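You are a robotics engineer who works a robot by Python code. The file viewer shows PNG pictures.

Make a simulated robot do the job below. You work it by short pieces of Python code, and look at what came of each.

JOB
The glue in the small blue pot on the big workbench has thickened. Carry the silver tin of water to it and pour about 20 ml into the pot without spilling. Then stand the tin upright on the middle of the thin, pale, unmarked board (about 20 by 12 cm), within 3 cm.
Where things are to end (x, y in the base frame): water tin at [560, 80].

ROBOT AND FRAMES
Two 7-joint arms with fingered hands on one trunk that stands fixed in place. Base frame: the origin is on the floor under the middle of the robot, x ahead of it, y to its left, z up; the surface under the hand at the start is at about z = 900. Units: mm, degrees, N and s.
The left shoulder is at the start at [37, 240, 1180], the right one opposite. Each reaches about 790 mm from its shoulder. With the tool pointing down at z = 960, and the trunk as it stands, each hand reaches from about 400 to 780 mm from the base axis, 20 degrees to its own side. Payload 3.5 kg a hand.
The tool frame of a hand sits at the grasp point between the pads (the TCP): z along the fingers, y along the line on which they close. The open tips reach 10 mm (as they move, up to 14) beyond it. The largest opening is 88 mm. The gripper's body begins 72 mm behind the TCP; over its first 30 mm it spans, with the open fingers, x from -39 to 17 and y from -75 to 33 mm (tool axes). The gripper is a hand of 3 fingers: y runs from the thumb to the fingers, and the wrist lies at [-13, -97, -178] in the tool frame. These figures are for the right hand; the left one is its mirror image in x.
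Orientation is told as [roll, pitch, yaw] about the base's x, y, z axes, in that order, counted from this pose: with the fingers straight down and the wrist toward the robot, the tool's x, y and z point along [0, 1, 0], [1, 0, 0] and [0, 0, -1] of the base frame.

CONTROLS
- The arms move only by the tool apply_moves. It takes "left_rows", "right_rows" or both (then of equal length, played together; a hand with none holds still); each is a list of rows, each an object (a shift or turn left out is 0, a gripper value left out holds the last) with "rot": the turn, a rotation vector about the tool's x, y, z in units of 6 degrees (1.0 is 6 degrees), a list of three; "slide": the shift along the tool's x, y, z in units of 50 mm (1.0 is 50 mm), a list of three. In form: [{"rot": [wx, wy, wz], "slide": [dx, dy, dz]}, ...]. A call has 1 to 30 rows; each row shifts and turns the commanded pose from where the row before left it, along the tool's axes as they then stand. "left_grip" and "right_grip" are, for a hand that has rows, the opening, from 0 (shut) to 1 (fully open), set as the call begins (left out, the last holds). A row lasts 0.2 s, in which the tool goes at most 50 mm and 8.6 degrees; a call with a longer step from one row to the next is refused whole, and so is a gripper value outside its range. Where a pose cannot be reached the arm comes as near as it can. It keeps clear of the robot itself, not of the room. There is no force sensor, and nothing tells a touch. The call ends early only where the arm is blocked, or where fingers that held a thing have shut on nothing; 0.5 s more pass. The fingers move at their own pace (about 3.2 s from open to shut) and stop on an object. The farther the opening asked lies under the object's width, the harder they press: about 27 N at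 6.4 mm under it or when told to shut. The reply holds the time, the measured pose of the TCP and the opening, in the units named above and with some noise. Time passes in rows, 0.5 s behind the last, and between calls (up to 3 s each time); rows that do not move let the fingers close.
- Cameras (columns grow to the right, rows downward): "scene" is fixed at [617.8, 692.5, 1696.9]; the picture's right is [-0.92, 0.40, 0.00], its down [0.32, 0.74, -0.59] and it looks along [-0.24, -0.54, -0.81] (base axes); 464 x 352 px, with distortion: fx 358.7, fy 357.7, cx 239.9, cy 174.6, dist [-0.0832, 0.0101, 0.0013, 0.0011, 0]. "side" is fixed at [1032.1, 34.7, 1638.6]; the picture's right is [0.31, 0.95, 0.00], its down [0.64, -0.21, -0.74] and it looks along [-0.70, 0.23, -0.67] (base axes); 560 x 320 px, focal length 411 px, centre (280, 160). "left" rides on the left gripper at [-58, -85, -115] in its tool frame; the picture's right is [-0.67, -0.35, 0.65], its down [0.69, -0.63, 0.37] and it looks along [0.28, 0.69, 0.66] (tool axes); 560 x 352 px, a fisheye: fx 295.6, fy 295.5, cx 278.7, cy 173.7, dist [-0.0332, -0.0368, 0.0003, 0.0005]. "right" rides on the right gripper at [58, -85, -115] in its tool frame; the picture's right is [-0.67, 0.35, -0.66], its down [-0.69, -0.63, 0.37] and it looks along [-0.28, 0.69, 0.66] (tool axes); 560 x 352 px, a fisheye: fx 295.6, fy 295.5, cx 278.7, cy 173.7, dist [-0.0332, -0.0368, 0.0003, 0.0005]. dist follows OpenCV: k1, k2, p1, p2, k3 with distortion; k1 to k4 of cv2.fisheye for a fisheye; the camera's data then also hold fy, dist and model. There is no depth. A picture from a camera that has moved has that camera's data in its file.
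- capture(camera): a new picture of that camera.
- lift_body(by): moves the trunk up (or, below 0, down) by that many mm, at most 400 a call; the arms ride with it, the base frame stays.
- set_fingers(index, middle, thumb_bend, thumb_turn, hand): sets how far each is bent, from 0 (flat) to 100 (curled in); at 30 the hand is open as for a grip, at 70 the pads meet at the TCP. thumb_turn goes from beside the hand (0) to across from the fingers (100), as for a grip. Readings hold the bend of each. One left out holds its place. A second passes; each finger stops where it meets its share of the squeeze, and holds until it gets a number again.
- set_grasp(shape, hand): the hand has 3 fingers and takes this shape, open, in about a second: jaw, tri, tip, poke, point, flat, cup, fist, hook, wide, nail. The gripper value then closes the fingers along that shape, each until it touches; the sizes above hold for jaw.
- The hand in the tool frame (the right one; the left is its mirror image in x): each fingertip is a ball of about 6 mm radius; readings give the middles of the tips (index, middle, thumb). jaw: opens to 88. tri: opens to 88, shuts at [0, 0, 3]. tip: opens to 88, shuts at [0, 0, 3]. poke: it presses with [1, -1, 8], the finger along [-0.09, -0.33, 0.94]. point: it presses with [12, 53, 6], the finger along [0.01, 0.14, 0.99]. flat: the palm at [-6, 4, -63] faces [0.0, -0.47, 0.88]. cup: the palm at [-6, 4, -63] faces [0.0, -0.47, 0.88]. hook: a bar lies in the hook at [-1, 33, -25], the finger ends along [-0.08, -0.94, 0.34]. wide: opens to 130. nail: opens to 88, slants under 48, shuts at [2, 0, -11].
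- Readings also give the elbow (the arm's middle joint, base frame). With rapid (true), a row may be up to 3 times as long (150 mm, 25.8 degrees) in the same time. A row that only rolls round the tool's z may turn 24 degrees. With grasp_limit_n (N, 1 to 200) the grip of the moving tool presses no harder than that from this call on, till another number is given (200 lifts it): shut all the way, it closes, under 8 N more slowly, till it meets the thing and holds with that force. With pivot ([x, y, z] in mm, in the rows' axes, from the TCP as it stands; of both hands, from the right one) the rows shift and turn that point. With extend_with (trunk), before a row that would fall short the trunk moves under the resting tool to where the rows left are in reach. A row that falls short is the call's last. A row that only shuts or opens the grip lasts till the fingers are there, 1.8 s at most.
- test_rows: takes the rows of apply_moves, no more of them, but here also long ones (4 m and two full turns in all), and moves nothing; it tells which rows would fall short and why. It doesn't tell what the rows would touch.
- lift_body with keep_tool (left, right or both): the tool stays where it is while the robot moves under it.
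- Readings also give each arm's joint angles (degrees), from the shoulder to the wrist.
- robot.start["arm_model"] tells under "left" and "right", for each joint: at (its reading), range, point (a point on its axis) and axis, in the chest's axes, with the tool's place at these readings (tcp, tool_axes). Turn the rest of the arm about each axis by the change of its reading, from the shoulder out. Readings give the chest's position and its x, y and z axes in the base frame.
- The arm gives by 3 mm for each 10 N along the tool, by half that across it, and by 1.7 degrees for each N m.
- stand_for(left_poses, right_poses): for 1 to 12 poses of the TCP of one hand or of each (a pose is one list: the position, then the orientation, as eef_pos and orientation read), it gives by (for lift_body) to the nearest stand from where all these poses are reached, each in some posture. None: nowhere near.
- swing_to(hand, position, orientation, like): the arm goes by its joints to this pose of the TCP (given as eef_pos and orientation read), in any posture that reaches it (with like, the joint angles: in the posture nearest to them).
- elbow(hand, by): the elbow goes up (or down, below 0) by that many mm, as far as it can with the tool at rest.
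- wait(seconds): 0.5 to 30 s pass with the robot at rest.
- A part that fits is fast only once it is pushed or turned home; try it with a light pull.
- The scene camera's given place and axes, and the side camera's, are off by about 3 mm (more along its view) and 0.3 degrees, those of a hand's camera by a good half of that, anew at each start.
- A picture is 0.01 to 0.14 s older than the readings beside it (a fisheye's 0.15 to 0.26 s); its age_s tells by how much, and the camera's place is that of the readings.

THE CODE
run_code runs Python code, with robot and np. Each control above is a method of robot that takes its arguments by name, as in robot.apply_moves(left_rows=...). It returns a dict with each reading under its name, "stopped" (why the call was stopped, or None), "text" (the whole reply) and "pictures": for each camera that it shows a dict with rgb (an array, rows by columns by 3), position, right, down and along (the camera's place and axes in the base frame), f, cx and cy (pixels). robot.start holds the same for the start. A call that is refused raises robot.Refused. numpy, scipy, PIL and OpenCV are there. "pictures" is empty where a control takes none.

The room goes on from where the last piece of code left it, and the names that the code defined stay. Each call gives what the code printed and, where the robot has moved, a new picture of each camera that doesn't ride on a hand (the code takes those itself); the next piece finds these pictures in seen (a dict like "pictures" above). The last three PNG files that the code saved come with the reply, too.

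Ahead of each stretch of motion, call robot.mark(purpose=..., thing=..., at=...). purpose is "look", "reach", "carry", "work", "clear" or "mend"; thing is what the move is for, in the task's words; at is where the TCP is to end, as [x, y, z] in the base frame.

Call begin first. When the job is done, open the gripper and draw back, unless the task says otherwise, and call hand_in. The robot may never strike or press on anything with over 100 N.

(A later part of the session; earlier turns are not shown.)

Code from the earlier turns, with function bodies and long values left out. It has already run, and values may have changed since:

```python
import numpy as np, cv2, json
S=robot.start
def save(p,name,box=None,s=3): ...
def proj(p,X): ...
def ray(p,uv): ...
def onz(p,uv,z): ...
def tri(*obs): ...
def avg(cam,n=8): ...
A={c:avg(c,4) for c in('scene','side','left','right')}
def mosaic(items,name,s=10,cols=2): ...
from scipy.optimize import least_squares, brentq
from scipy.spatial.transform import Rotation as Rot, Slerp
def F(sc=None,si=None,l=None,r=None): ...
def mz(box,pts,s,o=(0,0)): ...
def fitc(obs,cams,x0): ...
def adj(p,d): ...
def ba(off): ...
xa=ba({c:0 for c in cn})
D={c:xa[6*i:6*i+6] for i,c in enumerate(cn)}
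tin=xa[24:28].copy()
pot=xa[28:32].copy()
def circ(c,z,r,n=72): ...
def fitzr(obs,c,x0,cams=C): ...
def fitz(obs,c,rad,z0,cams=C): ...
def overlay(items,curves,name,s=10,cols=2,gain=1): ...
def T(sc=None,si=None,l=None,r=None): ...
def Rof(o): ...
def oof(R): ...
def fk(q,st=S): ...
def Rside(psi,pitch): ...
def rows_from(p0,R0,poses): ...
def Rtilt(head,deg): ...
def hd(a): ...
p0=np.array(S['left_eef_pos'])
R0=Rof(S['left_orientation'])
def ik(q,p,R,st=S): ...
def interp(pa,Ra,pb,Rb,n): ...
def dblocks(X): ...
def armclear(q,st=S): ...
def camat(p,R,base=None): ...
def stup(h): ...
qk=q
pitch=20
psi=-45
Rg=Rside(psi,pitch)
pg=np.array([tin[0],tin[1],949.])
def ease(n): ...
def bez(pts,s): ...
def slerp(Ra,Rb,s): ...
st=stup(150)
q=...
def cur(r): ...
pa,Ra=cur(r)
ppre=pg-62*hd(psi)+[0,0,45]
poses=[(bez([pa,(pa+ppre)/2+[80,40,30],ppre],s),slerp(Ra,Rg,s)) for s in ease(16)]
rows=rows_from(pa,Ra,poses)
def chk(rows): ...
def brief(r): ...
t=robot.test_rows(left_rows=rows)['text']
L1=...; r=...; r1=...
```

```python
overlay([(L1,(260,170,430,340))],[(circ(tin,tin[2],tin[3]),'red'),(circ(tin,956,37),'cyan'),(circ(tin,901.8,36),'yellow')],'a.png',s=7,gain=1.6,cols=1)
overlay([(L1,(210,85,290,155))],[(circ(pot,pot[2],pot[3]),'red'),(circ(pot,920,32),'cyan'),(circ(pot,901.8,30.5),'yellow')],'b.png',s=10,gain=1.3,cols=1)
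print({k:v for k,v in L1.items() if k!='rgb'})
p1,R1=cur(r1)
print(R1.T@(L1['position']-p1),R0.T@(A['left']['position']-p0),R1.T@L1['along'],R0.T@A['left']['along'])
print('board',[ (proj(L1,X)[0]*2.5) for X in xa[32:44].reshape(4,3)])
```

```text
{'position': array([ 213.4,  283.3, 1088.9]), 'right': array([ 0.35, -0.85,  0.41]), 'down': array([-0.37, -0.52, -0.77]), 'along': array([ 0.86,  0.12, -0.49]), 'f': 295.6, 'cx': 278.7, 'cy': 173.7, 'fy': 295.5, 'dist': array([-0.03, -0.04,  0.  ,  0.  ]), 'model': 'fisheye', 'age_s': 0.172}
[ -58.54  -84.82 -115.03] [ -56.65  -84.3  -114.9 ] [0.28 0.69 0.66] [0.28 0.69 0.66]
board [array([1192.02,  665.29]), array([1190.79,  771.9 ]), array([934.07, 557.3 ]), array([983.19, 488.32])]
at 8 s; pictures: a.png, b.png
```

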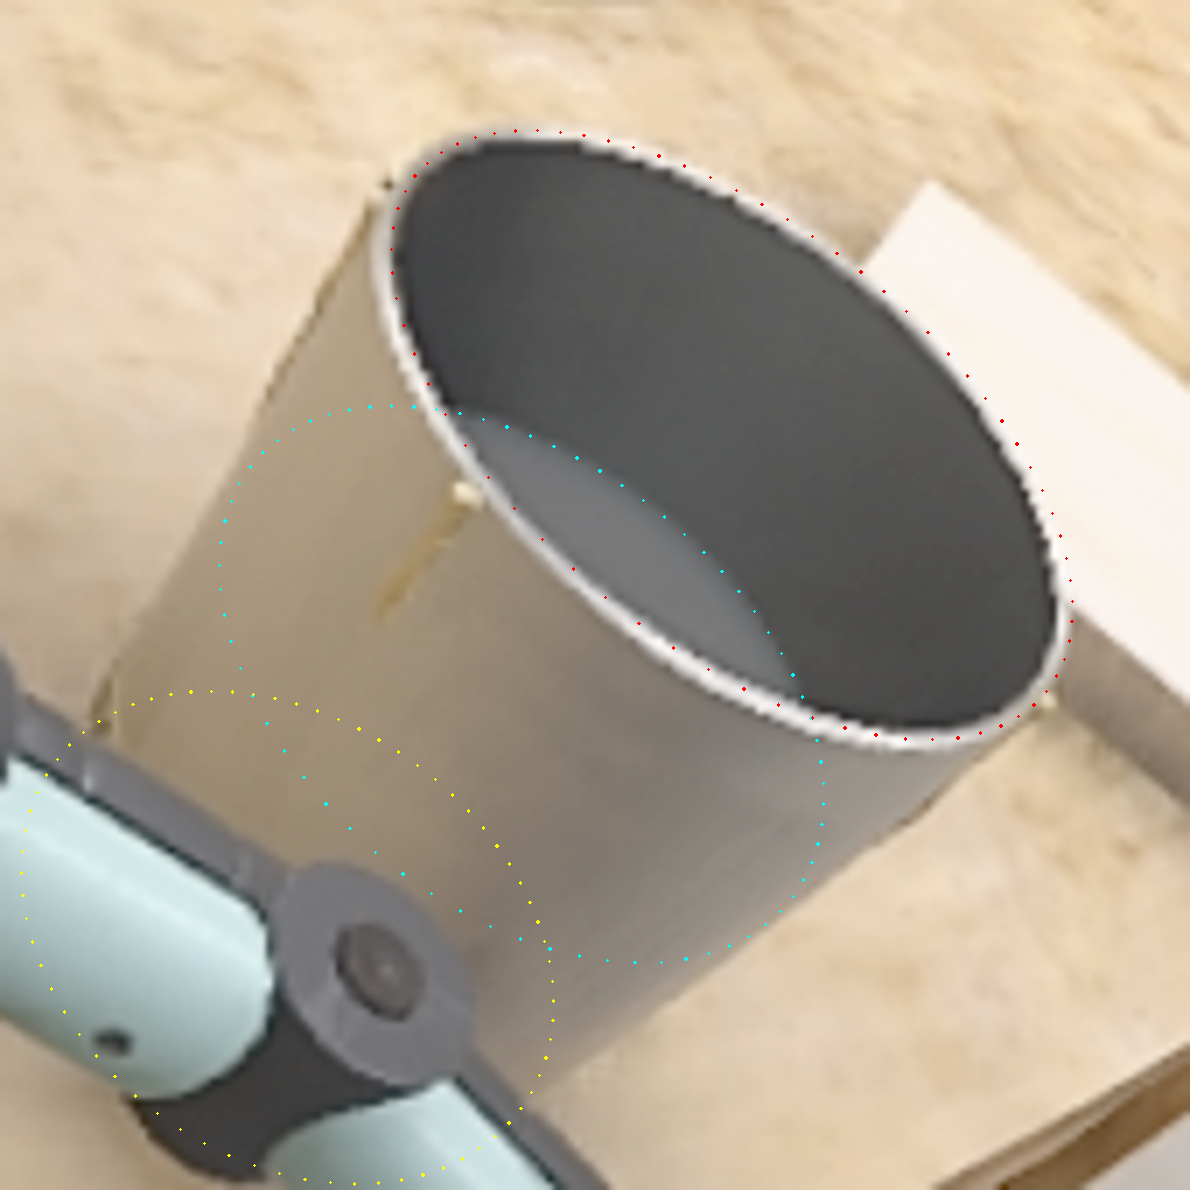

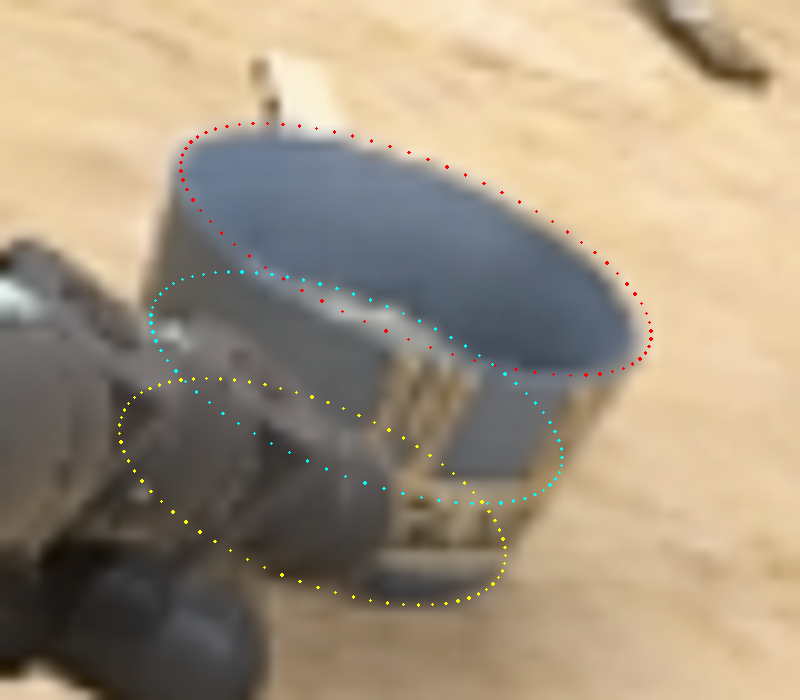

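```python
rim1=mz((260,170),[(383,250),(405,175),(460,138),(540,135),(640,155),(740,197),(850,270),(950,368),(1025,480),(1063,600),(1040,690),(990,730),(920,740),(830,726),(720,685),(610,615),(510,520),(440,420),(400,330)],7)
w1=mz((260,170),[(480,418),(530,433),(600,472),(665,518),(722,572),(770,635),(797,690)],7)
L1c=adj(L1,np.concatenate([R1@R0.T@D['left'][:3],R1@R0.T@D['left'][3:]]))
for cam in (L1,L1c):
    rr=least_squares(lambda x:np.linalg.norm(onz(cam,rim1,995.3)[:,:2]-x[:2],axis=1)-x[2],[379,237,39]);print(rr.x,np.std(rr.fun),[fitz({'l':w1},rr.x,rad,956,{'l':cam}) for rad in(36,36.6,37.2)])
pg=np.array([379.,237.5,949.])+2*hd(psi)-1.0*hd(psi+90)
cmd=(ppre,Rg)
poses=[(bez([ppre,pg-25*hd(psi)+[0,0,5],pg],s),Rg) for s in ease(8)]
robot.mark(purpose='reach',thing='silver tin of water',at=pg.round(1).tolist())
r=robot.apply_moves(left_rows=rows_from(p1,R1,poses),left_grip=0.88);brief(r)
L2=avg('left',2);r2=r
overlay([(L2,(0,0,560,352))],[(circ(tin,tin[2],tin[3]),'red'),(circ(tin,956,37),'cyan'),(circ(tin,901.8,36),'yellow')],'a.png',s=2.5,cols=1)
B={c:avg(c,2) for c in('scene','side','right')}
mosaic([(B['scene'],(220,140,320,240)),(B['side'],(230,110,330,210)),(B['right'],(0,170,100,270))],'b.png',s=5.5,cols=3)
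```

```text
[378.13 238.31  38.92] 0.29412598951391355 [{'l': (np.float64(957.5), np.float64(0.22))}, {'l': (np.float64(957.1), np.float64(0.21))}, {'l': (np.float64(956.7), np.float64(0.21))}]
[379.76 236.78  39.2 ] 0.2856604979989484 [{'l': (np.float64(957.4), np.float64(0.26))}, {'l': (np.float64(956.9), np.float64(0.25))}, {'l': (np.float64(956.5), np.float64(0.24))}]
{'stopped': None, 'time': 9.9, 'left_eef_pos': [379.0, 235.2, 949.1], 'left_orientation': [-69.9, 0.2, 44.9], 'left_finger_gap': 113.2, 'left_shape': 'wide', 'left_bend': [20.0, 21.0, 0.0, 100.0], 'left_fingertips': [[-4.7, 63.0, -5.6], [9.3, 62.6, -5.1], [1.4, -62.9, -6.8]], 'left_joint angles': [-24.4, 5.9, -1.6, 109.6, 50.4, -17.6, 40.5], 'left_elbow': [-96.5, 268.6, 1051.3], "left joints allow a turn about the tool's z of": [280.0, -10.0], 'chest position': [-26.3, 0.5, 1332.8]}
at 10 s; pictures: scene, side, a.png, b.png
```

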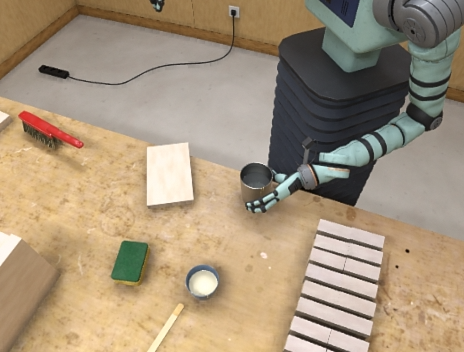

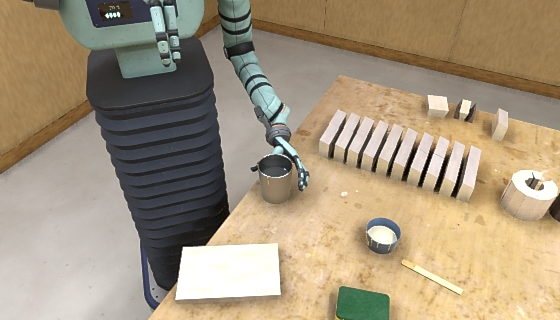

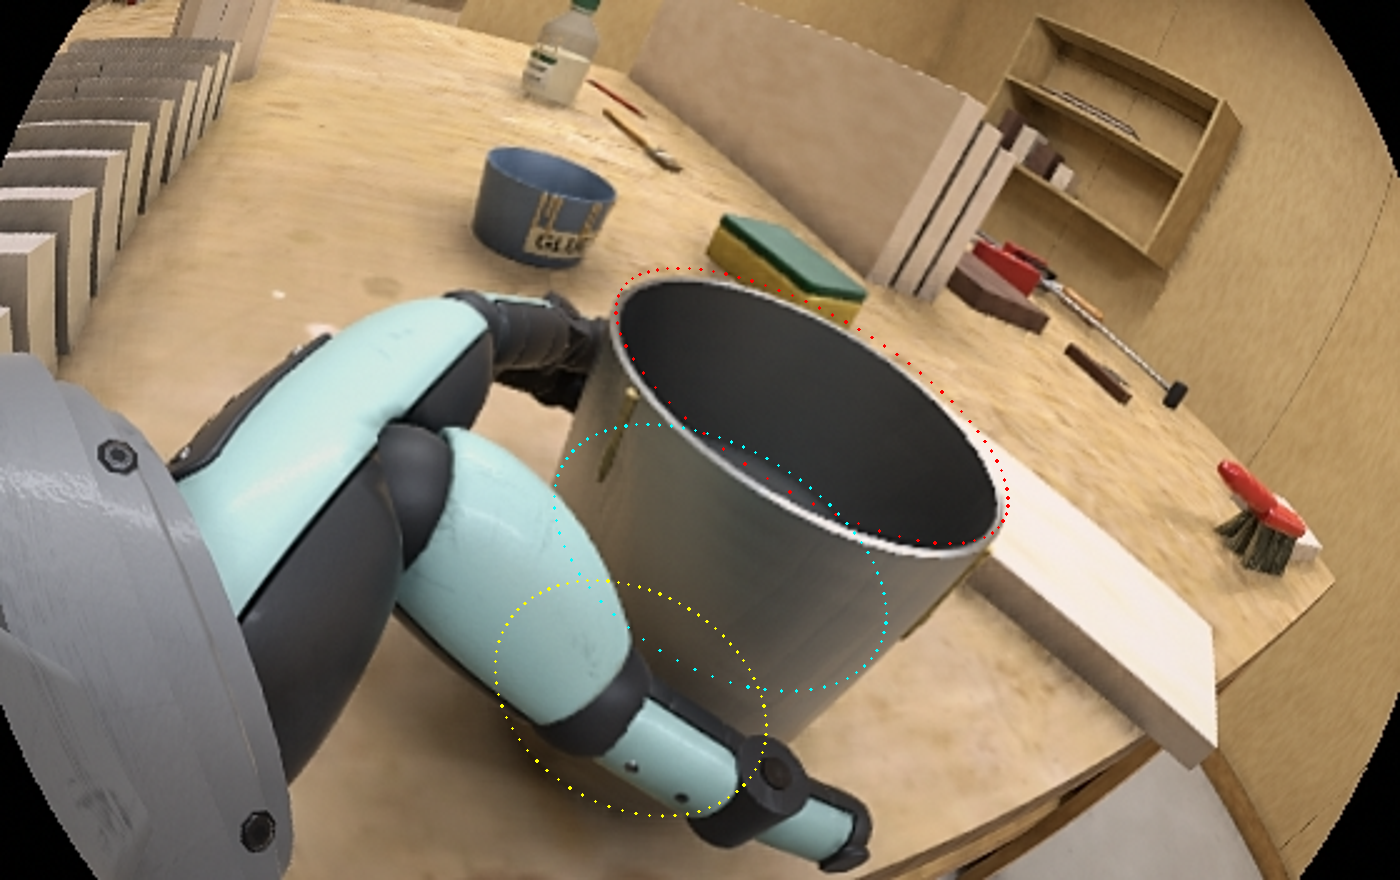

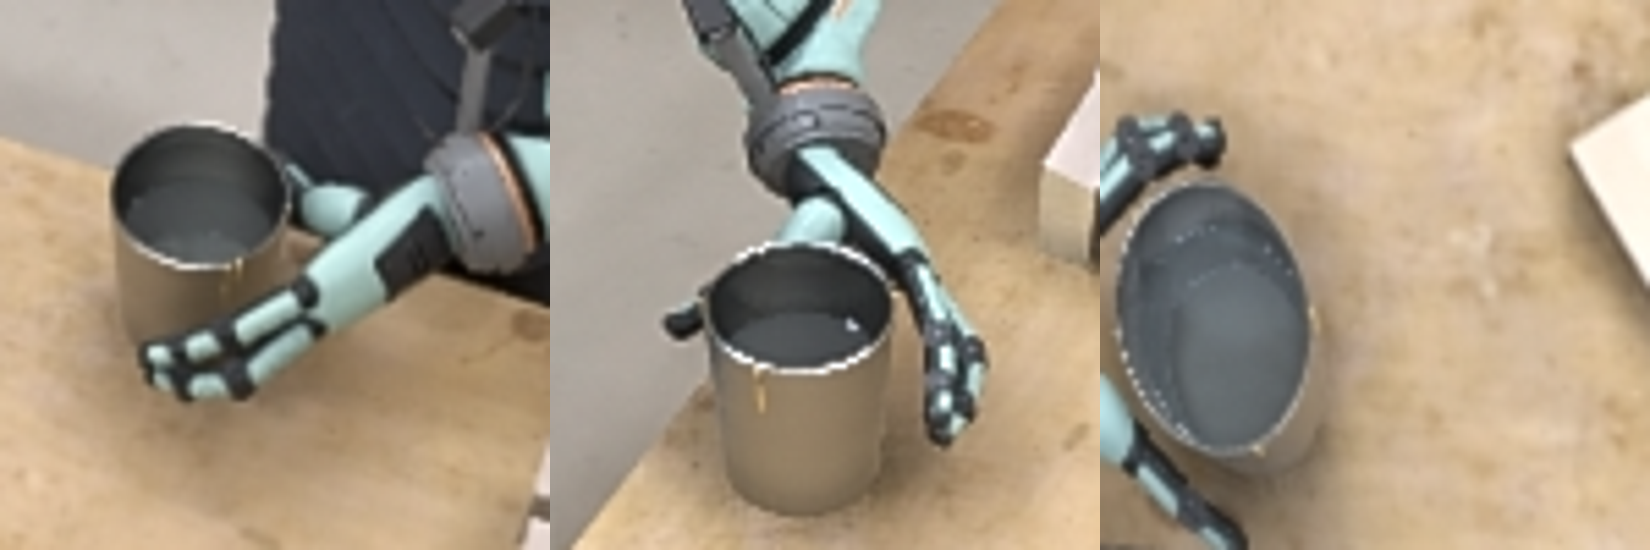

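```python
r=robot.apply_moves(left_rows=[{}],left_grip=0.0,grasp_limit_n=20);print(r['text'])
L3=avg('left',3);r3=r
overlay([(L3,(0,0,560,352))],[(circ(tin,tin[2],tin[3]),'red'),(circ(tin,956,37),'cyan'),(circ(tin,901.8,36),'yellow')],'a.png',s=2.5,cols=1)
B={c:avg(c,2) for c in('scene','side','right')}
mosaic([(B['scene'],(220,140,320,240)),(B['side'],(230,110,330,210)),(B['right'],(0,170,100,270))],'b.png',s=5.5,cols=3)
r=robot.capture(camera='left');print(r.keys());brief(r)
```

```text
time: 12.2
left_eef_pos: [378.7, 235.7, 948.9]
left_orientation: [-69.9, 0.1, 44.9]
left_finger_gap: 74.2
left_shape: wide
left_bend: [34.0, 40.0, 37.0, 98.0]
left_fingertips: [[-4.6, 45.2, 4.2], [8.6, 38.5, 2.7], [-0.3, -41.8, 2.8]]
left_joint angles: [-24.4, 6.0, -1.6, 109.5, 50.5, -17.5, 40.5]
left_elbow: [-96.5, 268.6, 1051.3]
right_eef_pos: [454.9, 49.8, 1361.8]
right_orientation: [-0.1, 0.2, 0.0]
right_finger_gap: 87.4
right_shape: jaw
right_bend: [30.0, 30.0, 30.0, 97.0]
right_fingertips: [[4.7, 49.1, 2.2], [-9.1, 50.0, 3.1], [-0.3, -49.8, 0.7]]
right_joint angles: [129.2, 34.1, -92.7, 89.0, -111.1, 88.8, -124.2]
right_elbow: [259.1, -232.7, 1559.8]
left joints allow a turn about the tool's z of: [280.0, -10.0]
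trunk travel left (down, up): [-408.0, 47.0]
chest position: [-26.7, 0.8, 1332.8]
chest axes: [[1.0, 0.0, -0.0076], [0.0, 1.0, -0.0009], [0.0076, 0.0009, 1.0]]
dict_keys(['stopped', 'text', 'taken', 'pictures'])
{'stopped': None}
at 12 s; pictures: scene, side, a.png, b.png
```

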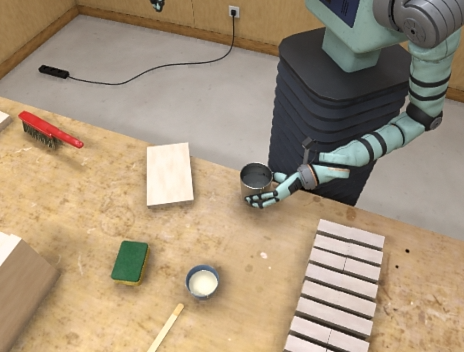

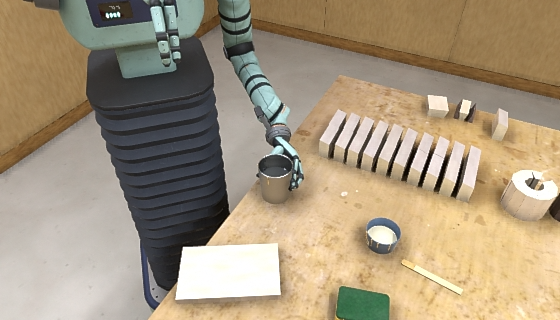

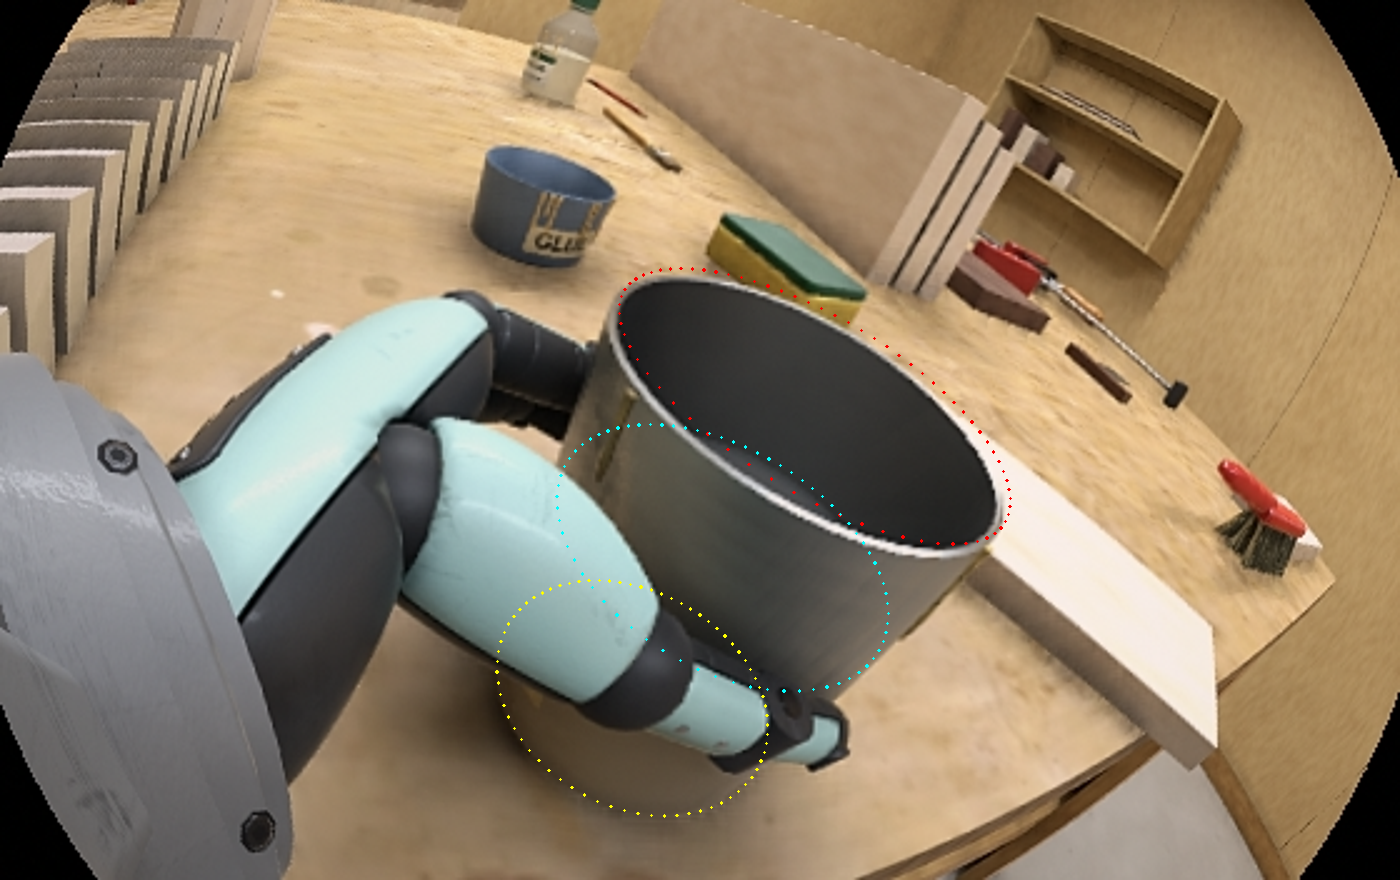

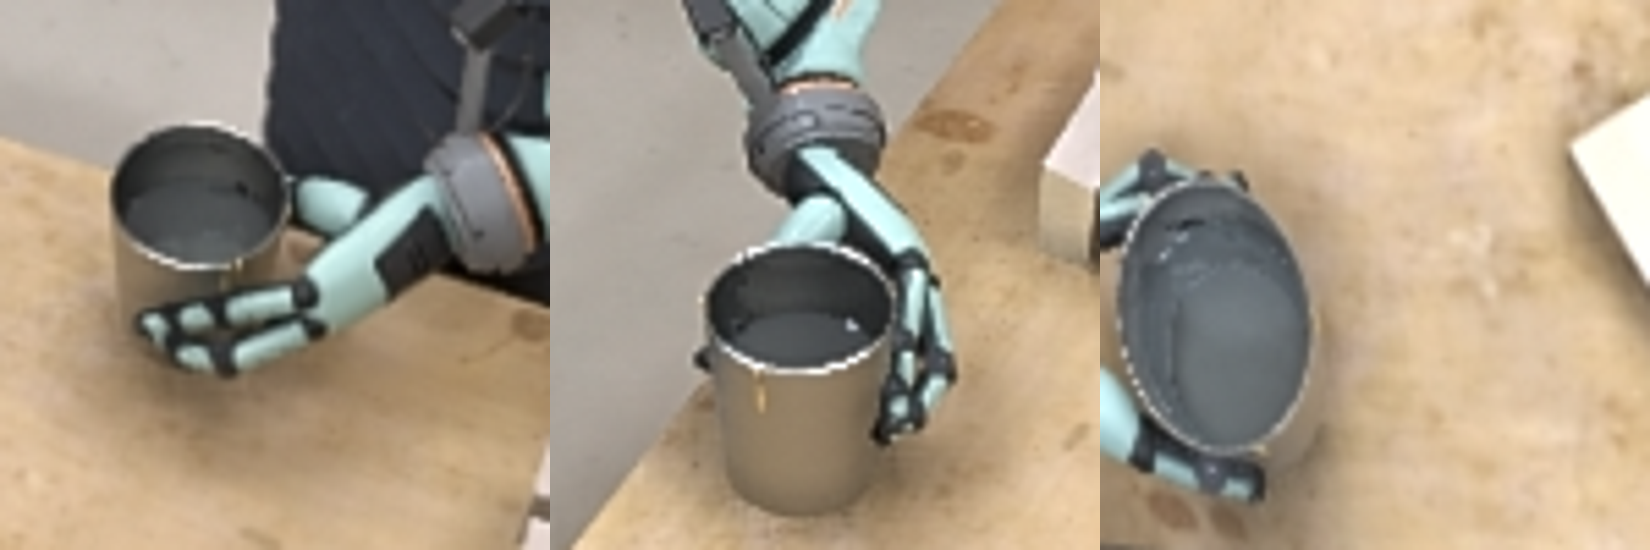

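```python
from scipy.ndimage import map_coordinates, gaussian_filter1d
def circ3(c,n,r,t):
    n=n/np.linalg.norm(n);a=np.cross([0,1,0],n);a/=np.linalg.norm(a);b=np.cross(n,a)
    return c+r*(np.cos(t)[:,None]*a+np.sin(t)[:,None]*b)
def edges(img,uv,nrm,w,sign,sig=.6):
    s=np.arange(-w,w+.01,.1);pts=uv[:,None,:]+s[None,:,None]*nrm[:,None,:]
    v=map_coordinates(img,[pts[...,1]-.5,pts[...,0]-.5],order=1,mode='nearest')
    g=sign*gaussian_filter1d(v,sig*10,axis=1,order=1,mode='nearest')*10
    k=g.argmax(1);return uv+s[k][:,None]*nrm,g.max(1)
def curve(p,c,n,r,t):
    uv=proj(p,circ3(c,n,r,t));d=proj(p,circ3(c,n,r,t+.01))-uv;nr=np.stack([d[:,1],-d[:,0]],1);nr/=np.linalg.norm(nr,axis=1)[:,None]
    nr*=np.sign(((proj(p,circ3(c,n,r+1,t))-uv)*nr).sum(1))[:,None];return uv,nr
def planeres(p,u,c,n,r):
    n=n/np.linalg.norm(n);d=ray(p,u);X=p['position']+d*(((c-p['position'])@n)/(d@n))[:,None]
    v=X-c;rho=np.linalg.norm(v,axis=1);Y=c+v*(r/rho)[:,None];tg=np.cross(n,v/rho[:,None])
    a=proj(p,Y);d2=proj(p,Y+.1*tg)-a;d2/=np.linalg.norm(d2,axis=1)[:,None]
    return (u-a)[:,0]*d2[:,1]-(u-a)[:,1]*d2[:,0]
tt=np.linspace(0,2*np.pi,120,endpoint=False);Z=np.array([0,0,1.])
def rimpts(p,c,n,r=38.3,w=7):
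    img=np.minimum(p['rgb'].astype(float).mean(2),130)
    uv,nr=curve(p,c,n,r,tt);u,g=edges(img,uv,nr,w,1);return u[g>8]
def fitrim(p,c,n,r=38.3,w=8):
    for ww in (w,3):
        u=rimpts(p,c,n,r,ww)
        f=least_squares(lambda x:np.append(planeres(p,u,x[:3],x[3:],r),100*(np.linalg.norm(x[3:])-1)),np.r_[c,n],loss='soft_l1',f_scale=.4)
        c,n=f.x[:3],f.x[3:]/np.linalg.norm(f.x[3:])
    return c,n,np.median(np.abs(f.fun))
for rad in(37.8,38.3):
  for p in(L1,L2,L3):
    c,n,e=fitrim(p,np.array([378.3,238.3,995]),Z,rad);print(rad,c,np.degrees(n[:2]),e)
# baselines of the pot from the standing cameras
BASE={c:avg(c,10) for c in('scene','side','right')}
print(proj(BASE['right'],pot[:3]))
mosaic([(BASE['scene'],(177,257,227,307)),(BASE['side'],(358,210,408,260)),(BASE['right'],(20,80,70,130))],'a.png',s=10,cols=3)
```

```text
37.8 [377.18 238.49 995.92] [ 0.69 -0.21] 0.18261302375616323
37.8 [378.51 237.14 993.36] [ 0.6  -0.13] 0.14394814000267142
37.8 [377.81 237.9  993.48] [ 0.52 -0.13] 0.15866035864905653
38.3 [379.33 237.89 994.69] [ 0.7  -0.21] 0.18301961761585772
38.3 [380.13 237.15 992.7 ] [ 0.59 -0.13] 0.13711206481291122
38.3 [379.4  237.91 992.83] [ 0.52 -0.12] 0.14266393948318562
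[[44.58 98.73]]
at 12 s; pictures: a.png
```

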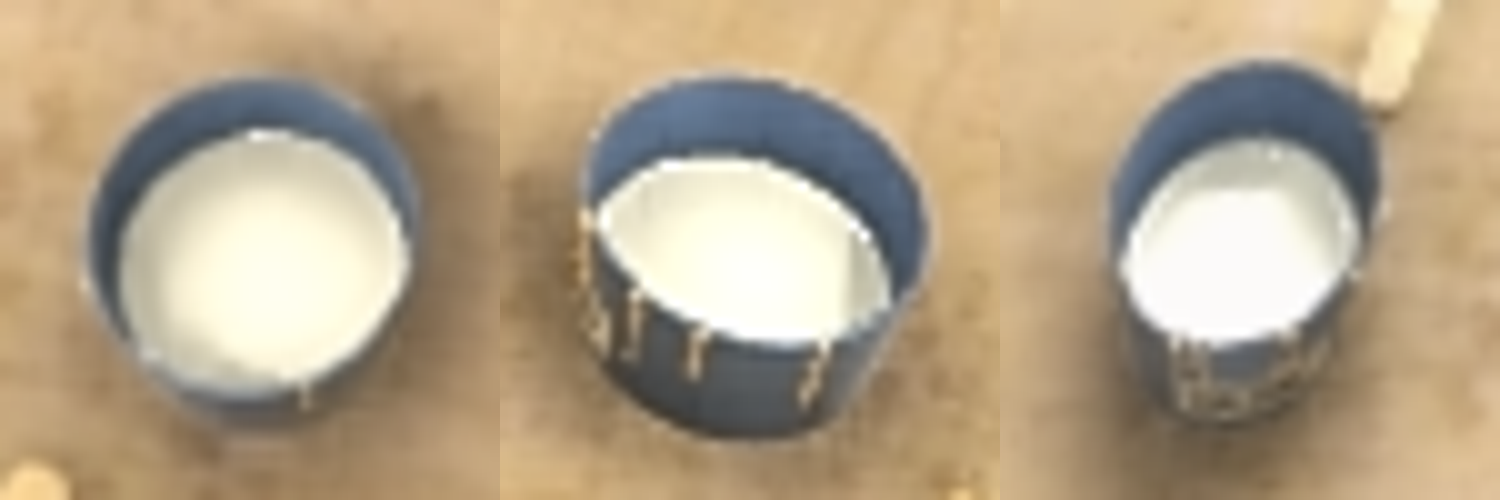

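```python
p3,R3=cur(r3)
def camM(p): return np.stack([p['right'],p['down'],p['along']],1)
c3,n3,_=fitrim(L3,np.array([379,238,993.]),Z,38.2)
cc=camM(L3).T@(c3-L3['position']);nc=camM(L3).T@n3
def tinfit(p):
    c,n,e=fitrim(p,p['position']+camM(p)@cc,camM(p)@nc,38.2)
    return c,n,camM(p).T@(c-p['position'])-cc,np.degrees(camM(p).T@n-nc),e
robot.mark(purpose='carry',thing='silver tin of water',at=[540,465,1000])
plift=pg+[3,3,40]
poses=[(pg+(plift-pg)*s,Rg) for s in ease(6)]
r=robot.apply_moves(left_rows=rows_from(pg,Rg,poses));brief(r)
L4=avg('left',2);r4=r;print(tinfit(L4))
save(L4,'a.png',s=2)
```

```text
{'stopped': None, 'time': 13.9, 'left_eef_pos': [382.9, 237.2, 989.4], 'left_orientation': [-69.8, 0.0, 44.8], 'left_finger_gap': 72.2, 'left_shape': 'wide', 'left_bend': [35.0, 39.0, 37.0, 99.0], 'left_fingertips': [[-4.9, 43.4, 3.7], [10.2, 39.7, 3.1], [-0.3, -41.8, 2.8]], 'left_joint angles': [-24.5, 4.2, 0.9, 117.4, 43.8, -26.6, 51.7], 'left_elbow': [-93.1, 257.7, 1048.8], "left joints allow a turn about the tool's z of": [280.0, -10.0], 'chest position': [-26.3, 1.6, 1333.7]}
(array([ 382.5 ,  240.43, 1033.12]), array([ 0.01, -0.02,  1.  ]), array([-0.26,  0.46,  0.59]), array([0.96, 0.44, 0.13]), np.float64(0.14682955689966967))
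at 14 s; pictures: scene, side, a.png
```

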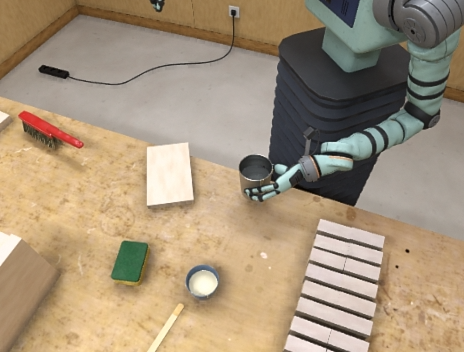

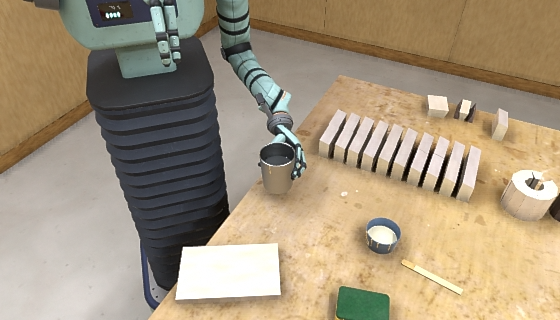

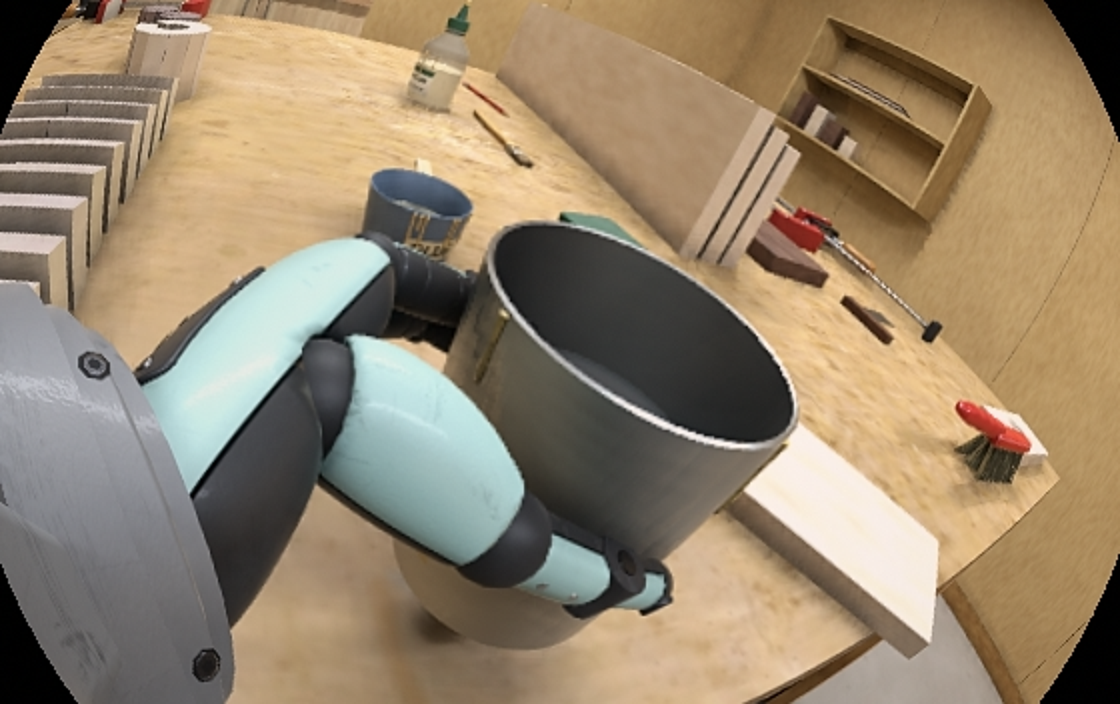

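```python
def vol(th,drop=0,Rt=38.2,Rb=34.0,H=91):
    s=(np.arange(400)+.5)/400*H;rr=Rt-(Rt-Rb)*s/H;t=np.radians(th)
    x=np.clip((Rt-(s*np.cos(t)-drop)/max(np.sin(t),1e-9))/rr,-1,1)
    return (rr**2*(np.arccos(x)-x*np.sqrt(1-x*x))).sum()*H/400/1000
for dep in(37.5,38.5,39.5):
    V0=vol(0,dep);print(dep,round(V0),[round(brentq(lambda t:vol(t)-V0+d,20,80),1) for d in(0,10,20)],[round(brentq(lambda t:vol(t,-1.5)-V0+d,20,80),1) for d in(0,10,20)])
p4,R4=cur(r4)
c4,n4,*_=tinfit(L4)
nb=R3.T@(n3-Z)  # fit bias, tool axes
ct=R4.T@(c4+[0,0,1]-p4);nt=R4.T@n4-nb;nt/=np.linalg.norm(nt);print(ct,nt,np.degrees((Rg@nt)[:2]))
psp=-15;head=psp-35
def upright(psi_):
    R=Rside(psi_,pitch);v=np.cross(R@nt,Z);return Rot.from_rotvec(v).as_matrix()@R
def pourpose(th,z,back=8,potc=None):
    potc=pot if potc is None else potc
    Rt=Rtilt(head,th);R=Rt@upright(psp);lip=np.array([potc[0],potc[1],z])-back*hd(head)
    return lip-Rt@(39*hd(head))-R@ct,R
def clear(p,R):
    c=p+R@ct;n=R@nt
    X=np.concatenate([circ3(c-n*s,n,40-4.3*s/94,tt) for s in np.linspace(0,94,48)])
    def dp(X): return np.hypot(np.maximum(np.linalg.norm(X[:,:2]-pot[:2],axis=1)-36.5,0),np.maximum(X[:,2]-944,0))
    th=p+np.array([[0,-42,3],[0,-40,-18],[0,-32,-45]])@R.T
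    return round(dp(X).min(),1),round((dp(th)-[7,9,11]).min(),1),round(X[:,2].min()-902,1),round(dblocks(X).min())
for th,z in((0,1040),(20,1020),(30,1003),(36,993),(40,988),(44,983),(47,980),(50,979),(53,979)):
    print(th,z,clear(*pourpose(th,z)),pourpose(th,z)[0])
pe,Re=pourpose(34,1000,10)
N=24;poses=[]
for k,s in enumerate(ease(N)):
    u=np.clip(((k+1)/N-.5)/.5,0,1);u=u*u*(3-2*u)
    R=Rtilt(head,34*u)@slerp(Rg,upright(psp),s)
    poses.append((bez([plift,plift+[40,60,20],pe-45*hd(head)+[-10,-10,18],pe],s),R))
print([clear(*x) for x in poses[10:]])
rows=rows_from(plift,Rg,poses);print(chk(rows))
print(robot.test_rows(left_rows=rows+rows_from(pe,Re,[pourpose(56,979)]))['text'])
q=r4['left_joint angles']
for k,(p,R) in enumerate(poses+[pourpose(52,979)]):
    q=ik(q,p,R,r4)
    if k%4==0:print(q.round(0),fk(q,r4)[2][3].round(0),np.round(armclear(q,r4)))
```

```text
37.5 209 [45.1, 47.0, 48.7] [46.8, 48.6, 50.2]
38.5 205 [45.8, 47.6, 49.3] [47.5, 49.2, 50.8]
39.5 200 [46.7, 48.4, 50.1] [48.3, 50.0, 51.6]
[-41.08   1.99 -17.86] [-0.94 -0.01 -0.33] [ 0.18 -0.83]
0 1040 (np.float64(2.0), np.float64(43.7), np.float64(44.0), 121) [560.15 444.67 995.35]
20 1020 (np.float64(2.1), np.float64(30.5), np.float64(30.8), 95) [551.69 454.75 990.  ]
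30 1003 (np.float64(6.9), np.float64(20.7), np.float64(21.2), 85) [548.81 458.18 981.81]
36 993 (np.float64(7.3), np.float64(16.9), np.float64(16.9), 81) [547.57 459.66 977.43]
40 988 (np.float64(7.8), np.float64(16.4), np.float64(16.1), 80) [546.96 460.39 976.27]
44 983 (np.float64(7.8), np.float64(16.3), np.float64(15.7), 79) [546.52 460.91 975.17]
47 980 (np.float64(8.0), np.float64(16.7), np.float64(16.3), 78) [546.31 461.17 975.12]
50 979 (np.float64(9.5), np.float64(18.1), np.float64(19.1), 79) [546.19 461.3  977.08]
53 979 (np.float64(11.8), np.float64(20.0), np.float64(23.1), 81) [546.18 461.32 980.05]
[(np.float64(71.7), np.float64(144.2), np.float64(48.9), 102), (np.float64(55.5), np.float64(125.4), np.float64(48.4), 97), (np.float64(41.8), np.float64(107.9), np.float64(47.2), 92), (np.float64(31.7), np.float64(92.1), np.float64(44.9), 87), (np.float64(25.6), np.float64(78.2), np.float64(42.0), 83), (np.float64(22.5), np.float64(66.3), np.float64(38.6), 79), (np.float64(21.1), np.float64(56.1), np.float64(35.1), 76), (np.float64(20.1), np.float64(47.5), np.float64(31.7), 75), (np.float64(18.9), np.float64(40.1), np.float64(28.7), 75), (np.float64(17.1), np.float64(33.9), np.float64(26.2), 76), (np.float64(15.0), np.float64(28.9), np.float64(24.3), 77), (np.float64(13.1), np.float64(25.1), np.float64(23.0), 79), (np.float64(11.7), np.float64(22.7), np.float64(22.2), 80), (np.float64(11.2), np.float64(21.9), np.float64(21.9), 81)]
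(np.float64(22.78831653199593), np.float64(4.424290275484689))
every row is in reach
left fingertips at the last pose, as now bent (base frame): [[568.0, 493.0, 1002.0], [556.0, 498.0, 997.0], [529.0, 429.0, 962.0]]
[-24.   4.   1. 117.  44. -26.  52.] [ -92.  259. 1050.] [154. 121. 109.]
[-21.   3.   5. 116.  43. -28.  54.] [ -78.  254. 1045.] [143. 109. 114.]
[-14.   3.  13. 111.  42. -31.  58.] [ -41.  264. 1037.] [112.  86. 119.]
[ -4.   6.  22. 100.  40. -31.  60.] [  15.  285. 1036.] [ 91.  80. 119.]
[  8.   5.  31.  91.  23. -36.  61.] [  79.  277. 1042.] [101.  91. 125.]
[ 17.  -1.  36.  86.  -1. -36.  60.] [ 123.  248. 1052.] [116. 113. 130.]
[ 22.  -5.  37.  83. -28. -38.  57.] [ 147.  223. 1063.] [141. 138. 135.]
at 14 s; pictures: scene, side
```

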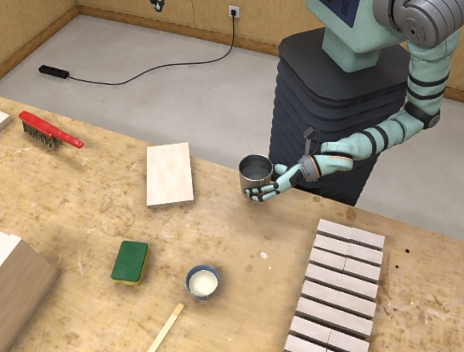

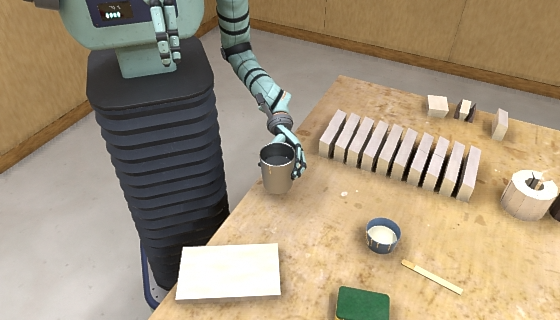

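```python
robot.mark(purpose='carry',thing='silver tin of water',at=pe.round(1).tolist())
r=robot.apply_moves(left_rows=rows);brief(r);cmd=(pe,Re);print(pe,oof(Re))
L5=avg('left',4);r5=r;tf5=tinfit(L5);print(tf5,np.degrees(np.arccos(tf5[1][2])))
B={c:avg(c,6) for c in('scene','side','right')};B5=B
cv=[(circ(pot,pot[2],pot[3]),'red'),(circ(pot,920,32),'cyan'),(circ3(tf5[0],tf5[1],39,tt),'yellow')]
overlay([(L5,(0,0,560,352))],cv,'a.png',s=2.5,cols=1)
overlay([(adj(B['scene'],D['scene']),(170,240,260,330)),(adj(B['side'],D['side']),(345,170,435,260)),(B['right'],(0,40,90,130))],cv,'b.png',s=6,cols=3)
```

```text
{'stopped': None, 'time': 19.2, 'left_eef_pos': [546.3, 460.3, 981.6], 'left_orientation': [-41.6, -18.4, 70.3], 'left_finger_gap': 71.5, 'left_shape': 'wide', 'left_bend': [34.0, 40.0, 42.0, 99.0], 'left_fingertips': [[-3.9, 44.0, 4.4], [10.3, 38.8, 3.4], [0.1, -41.0, 1.7]], 'left_joint angles': [11.3, 13.0, 15.1, 85.9, -13.1, -45.0, 92.2], 'left_elbow': [97.8, 312.7, 1052.5], "left joints allow a turn about the tool's z of": [320.0, -160.0], 'chest position': [-24.4, 1.4, 1334.4]}
[546.66 460.75 982.53] [-41.86 -18.3   70.37]
(array([ 561.18,  444.39, 1021.16]), array([ 0.37, -0.42,  0.83]), array([-0.05,  0.34,  0.36]), array([0.79, 0.22, 0.32]), np.float64(0.15422594567302833)) 34.18229744683779
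at 20 s; pictures: scene, side, a.png, b.png
```

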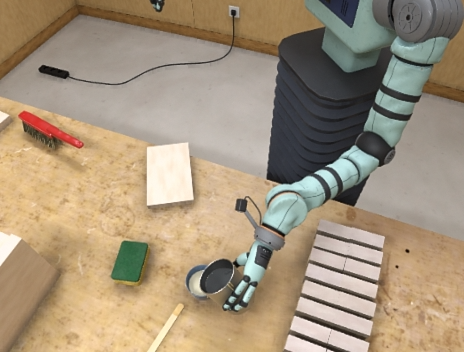

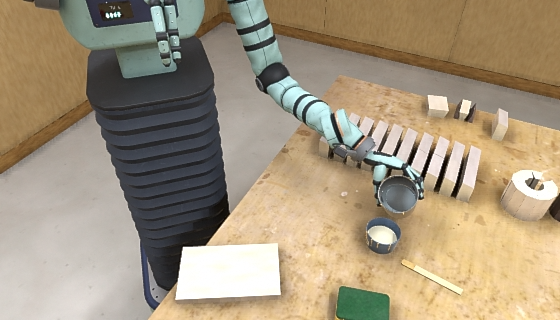

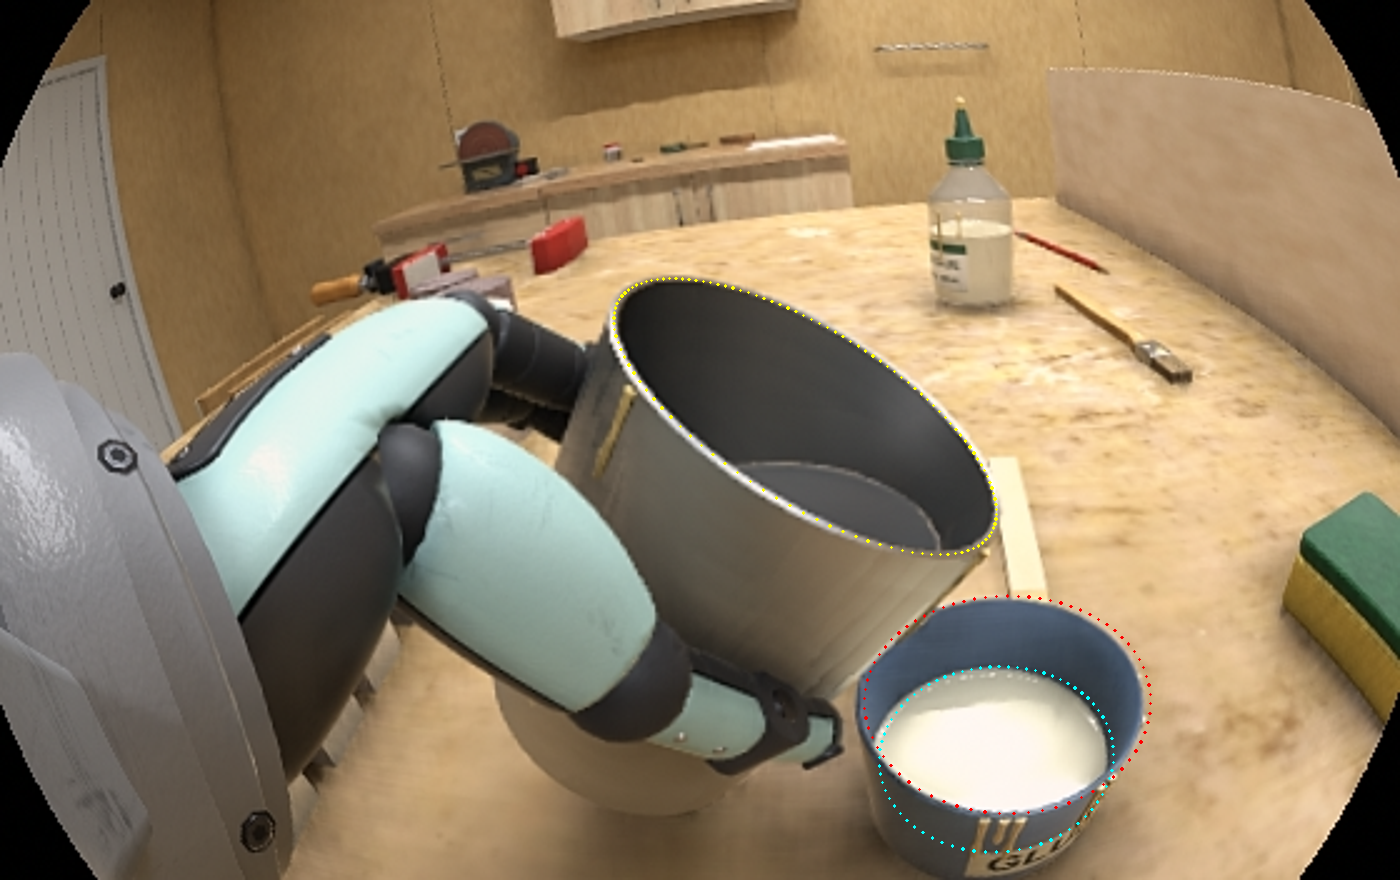

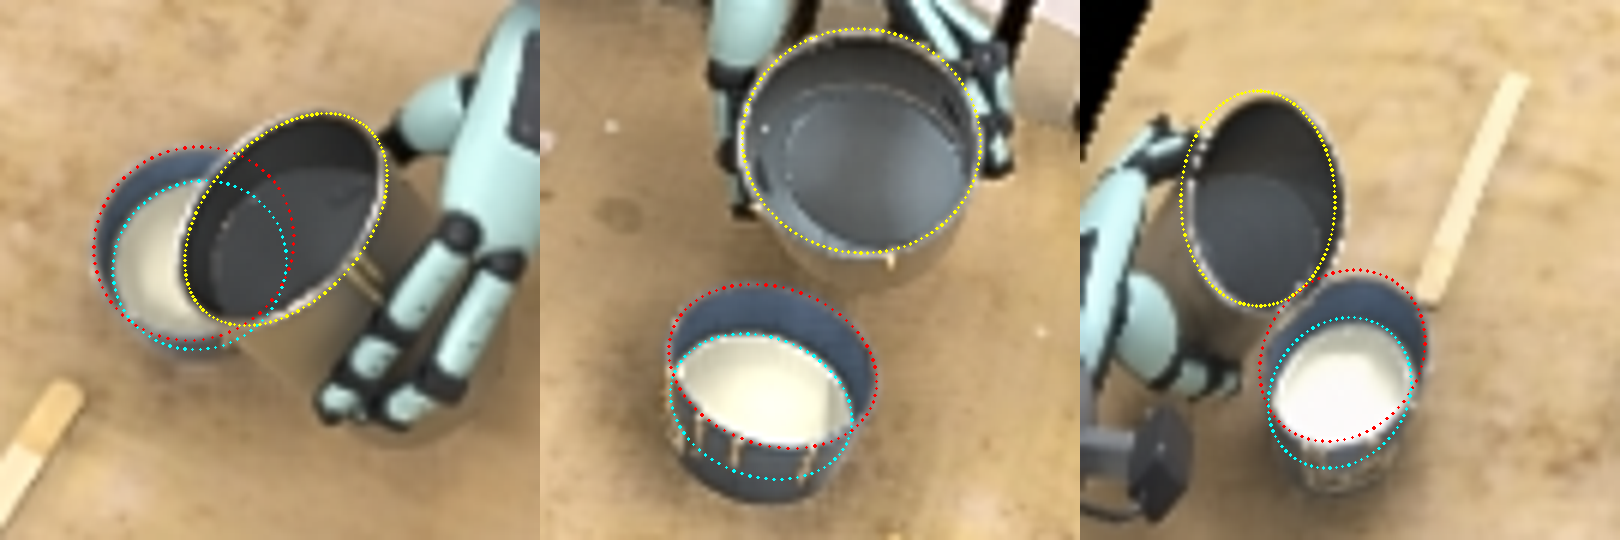

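```python
def arc(p,c,a0,a1,n=50):
    v=c[:2]-p['position'][:2];return np.arctan2(v[1],v[0])+np.radians(np.linspace(a0,a1,n))
RO,RI=36.0,34.8
def Rin(d): return RI-0.13*d
def potfit(p,d0=23.5,c0=None,w=4,far=(-115,15),lev=(-55,45),wl=9,show=None):
    rgb=p['rgb'].astype(float);red=np.minimum(rgb[...,0],200)
    c=np.array(pot[:3]) if c0 is None else c0
    for ww in(w,2):
        uv,nr=curve(p,c,Z,RO,arc(p,c,*far));u1,g=edges(rgb[...,0]-rgb[...,2],uv,nr,ww,1)
        uv,nr=curve(p,c,Z,RI,arc(p,c,135,225));u2,g=edges(rgb[...,0],uv,nr,ww,-1)
        f=least_squares(lambda x:np.r_[planeres(p,u1,x,Z,RO),planeres(p,u2,x,Z,RI),(x-pot[:3])/2],c,loss='soft_l1',f_scale=.3);c=f.x
    d=d0
    for ww in(wl,2):
        uv,nr=curve(p,c-d*Z,Z,Rin(d),arc(p,c,*lev));u3,g=edges(red,uv,nr,ww,-1)
        f2=least_squares(lambda x:planeres(p,u3,c-x[0]*Z,Z,Rin(x[0])),[d],loss='soft_l1',f_scale=.3);d=f2.x[0]
    if show:
        m=proj(p,c)[0];b=(int(m[0]-80),int(m[1]-100),int(m[0]+80),int(m[1]+70))
        overlay([(p,b)],[(circ(c,c[2],RO),'red'),(circ(c,c[2]-d,Rin(d)),'lime'),(circ(c,c[2]-41.7,30.5),'yellow')],show,s=6,cols=1)
    return c,d,np.median(np.abs(f.fun)),np.median(np.abs(f2.fun))
pf5=potfit(L5,show='a.png');print(pf5)
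for nm,p in(('side0',adj(BASE['side'],D['side'])),('side5',adj(B5['side'],D['side'])),('right0',BASE['right']),('right5',B5['right'])):
    print(nm,potfit(p,w=2.5,wl=3,far=(-100,40)))
c5,n5=tf5[:2]
def lipof(c,n,r=38.2):
    v=-Z+n*n[2];return c+r*v/np.linalg.norm(v)
print('lip',lipof(c5,n5),'rel pot',lipof(c5,n5)-pf5[0])
def wallhit(p,u,c,n):
    out=[]
    for d in ray(p,u):
        def f(t):
            X=p['position']+d*t-c;s=-X@n;return np.linalg.norm(X+s*n)-(38.2-4.2*s/91)
        ts=np.linspace(0,1200,2401);t0=ts[np.argmin([f(t) for t in ts])]
        out.append(p['position']+d*brentq(f,t0,t0+300) if f(t0)<0 else np.full(3,np.nan))
    return np.array(out)
W=wallhit(L5,np.array([(750,463),(790,462),(830,466),(870,477),(905,496),(930,522),(939,542)])/2.5,c5,n5);print(W)
fb=lipof(c5,n5)[2]-np.nanmedian(W[:,2]);th5=np.degrees(np.arccos(n5[2]));V=vol(th5,fb);print(fb,V,[round(brentq(lambda t:vol(t)-V+d,20,80),1) for d in(0,10,20)])
```

```text
(array([586.6 , 413.22, 942.85]), np.float64(23.190857262043497), np.float64(0.0950723739536542), np.float64(0.19417496373185864))
side0 (array([587.93, 411.6 , 943.15]), np.float64(22.20841040159302), np.float64(0.09619613207737059), np.float64(0.10615168650708695))
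side5 (array([588.  , 411.59, 943.46]), np.float64(22.447470738912557), np.float64(0.09991710206780163), np.float64(0.10039135123870338))
right0 (array([585.25, 409.61, 943.53]), np.float64(22.608185885295338), np.float64(0.09700829639520438), np.float64(4.7660781838894124e-05))
right5 (array([587.64, 407.92, 942.77]), np.float64(22.324531682218392), np.float64(0.14709711849278545), np.float64(0.09795877222738586))
lip [582.   420.61 999.7 ] rel pot [-4.6   7.39 56.85]
[[574.97 483.87 988.18]
 [580.79 475.74 988.42]
 [584.99 466.42 988.41]
 [587.02 455.73 988.05]
 [585.93 444.69 987.45]
 [581.46 434.53 986.97]
 [576.78 428.84 986.89]]
11.65046557534447 199.83168667565633 [46.7, 48.5, 50.1]
at 20 s; pictures: a.png
```

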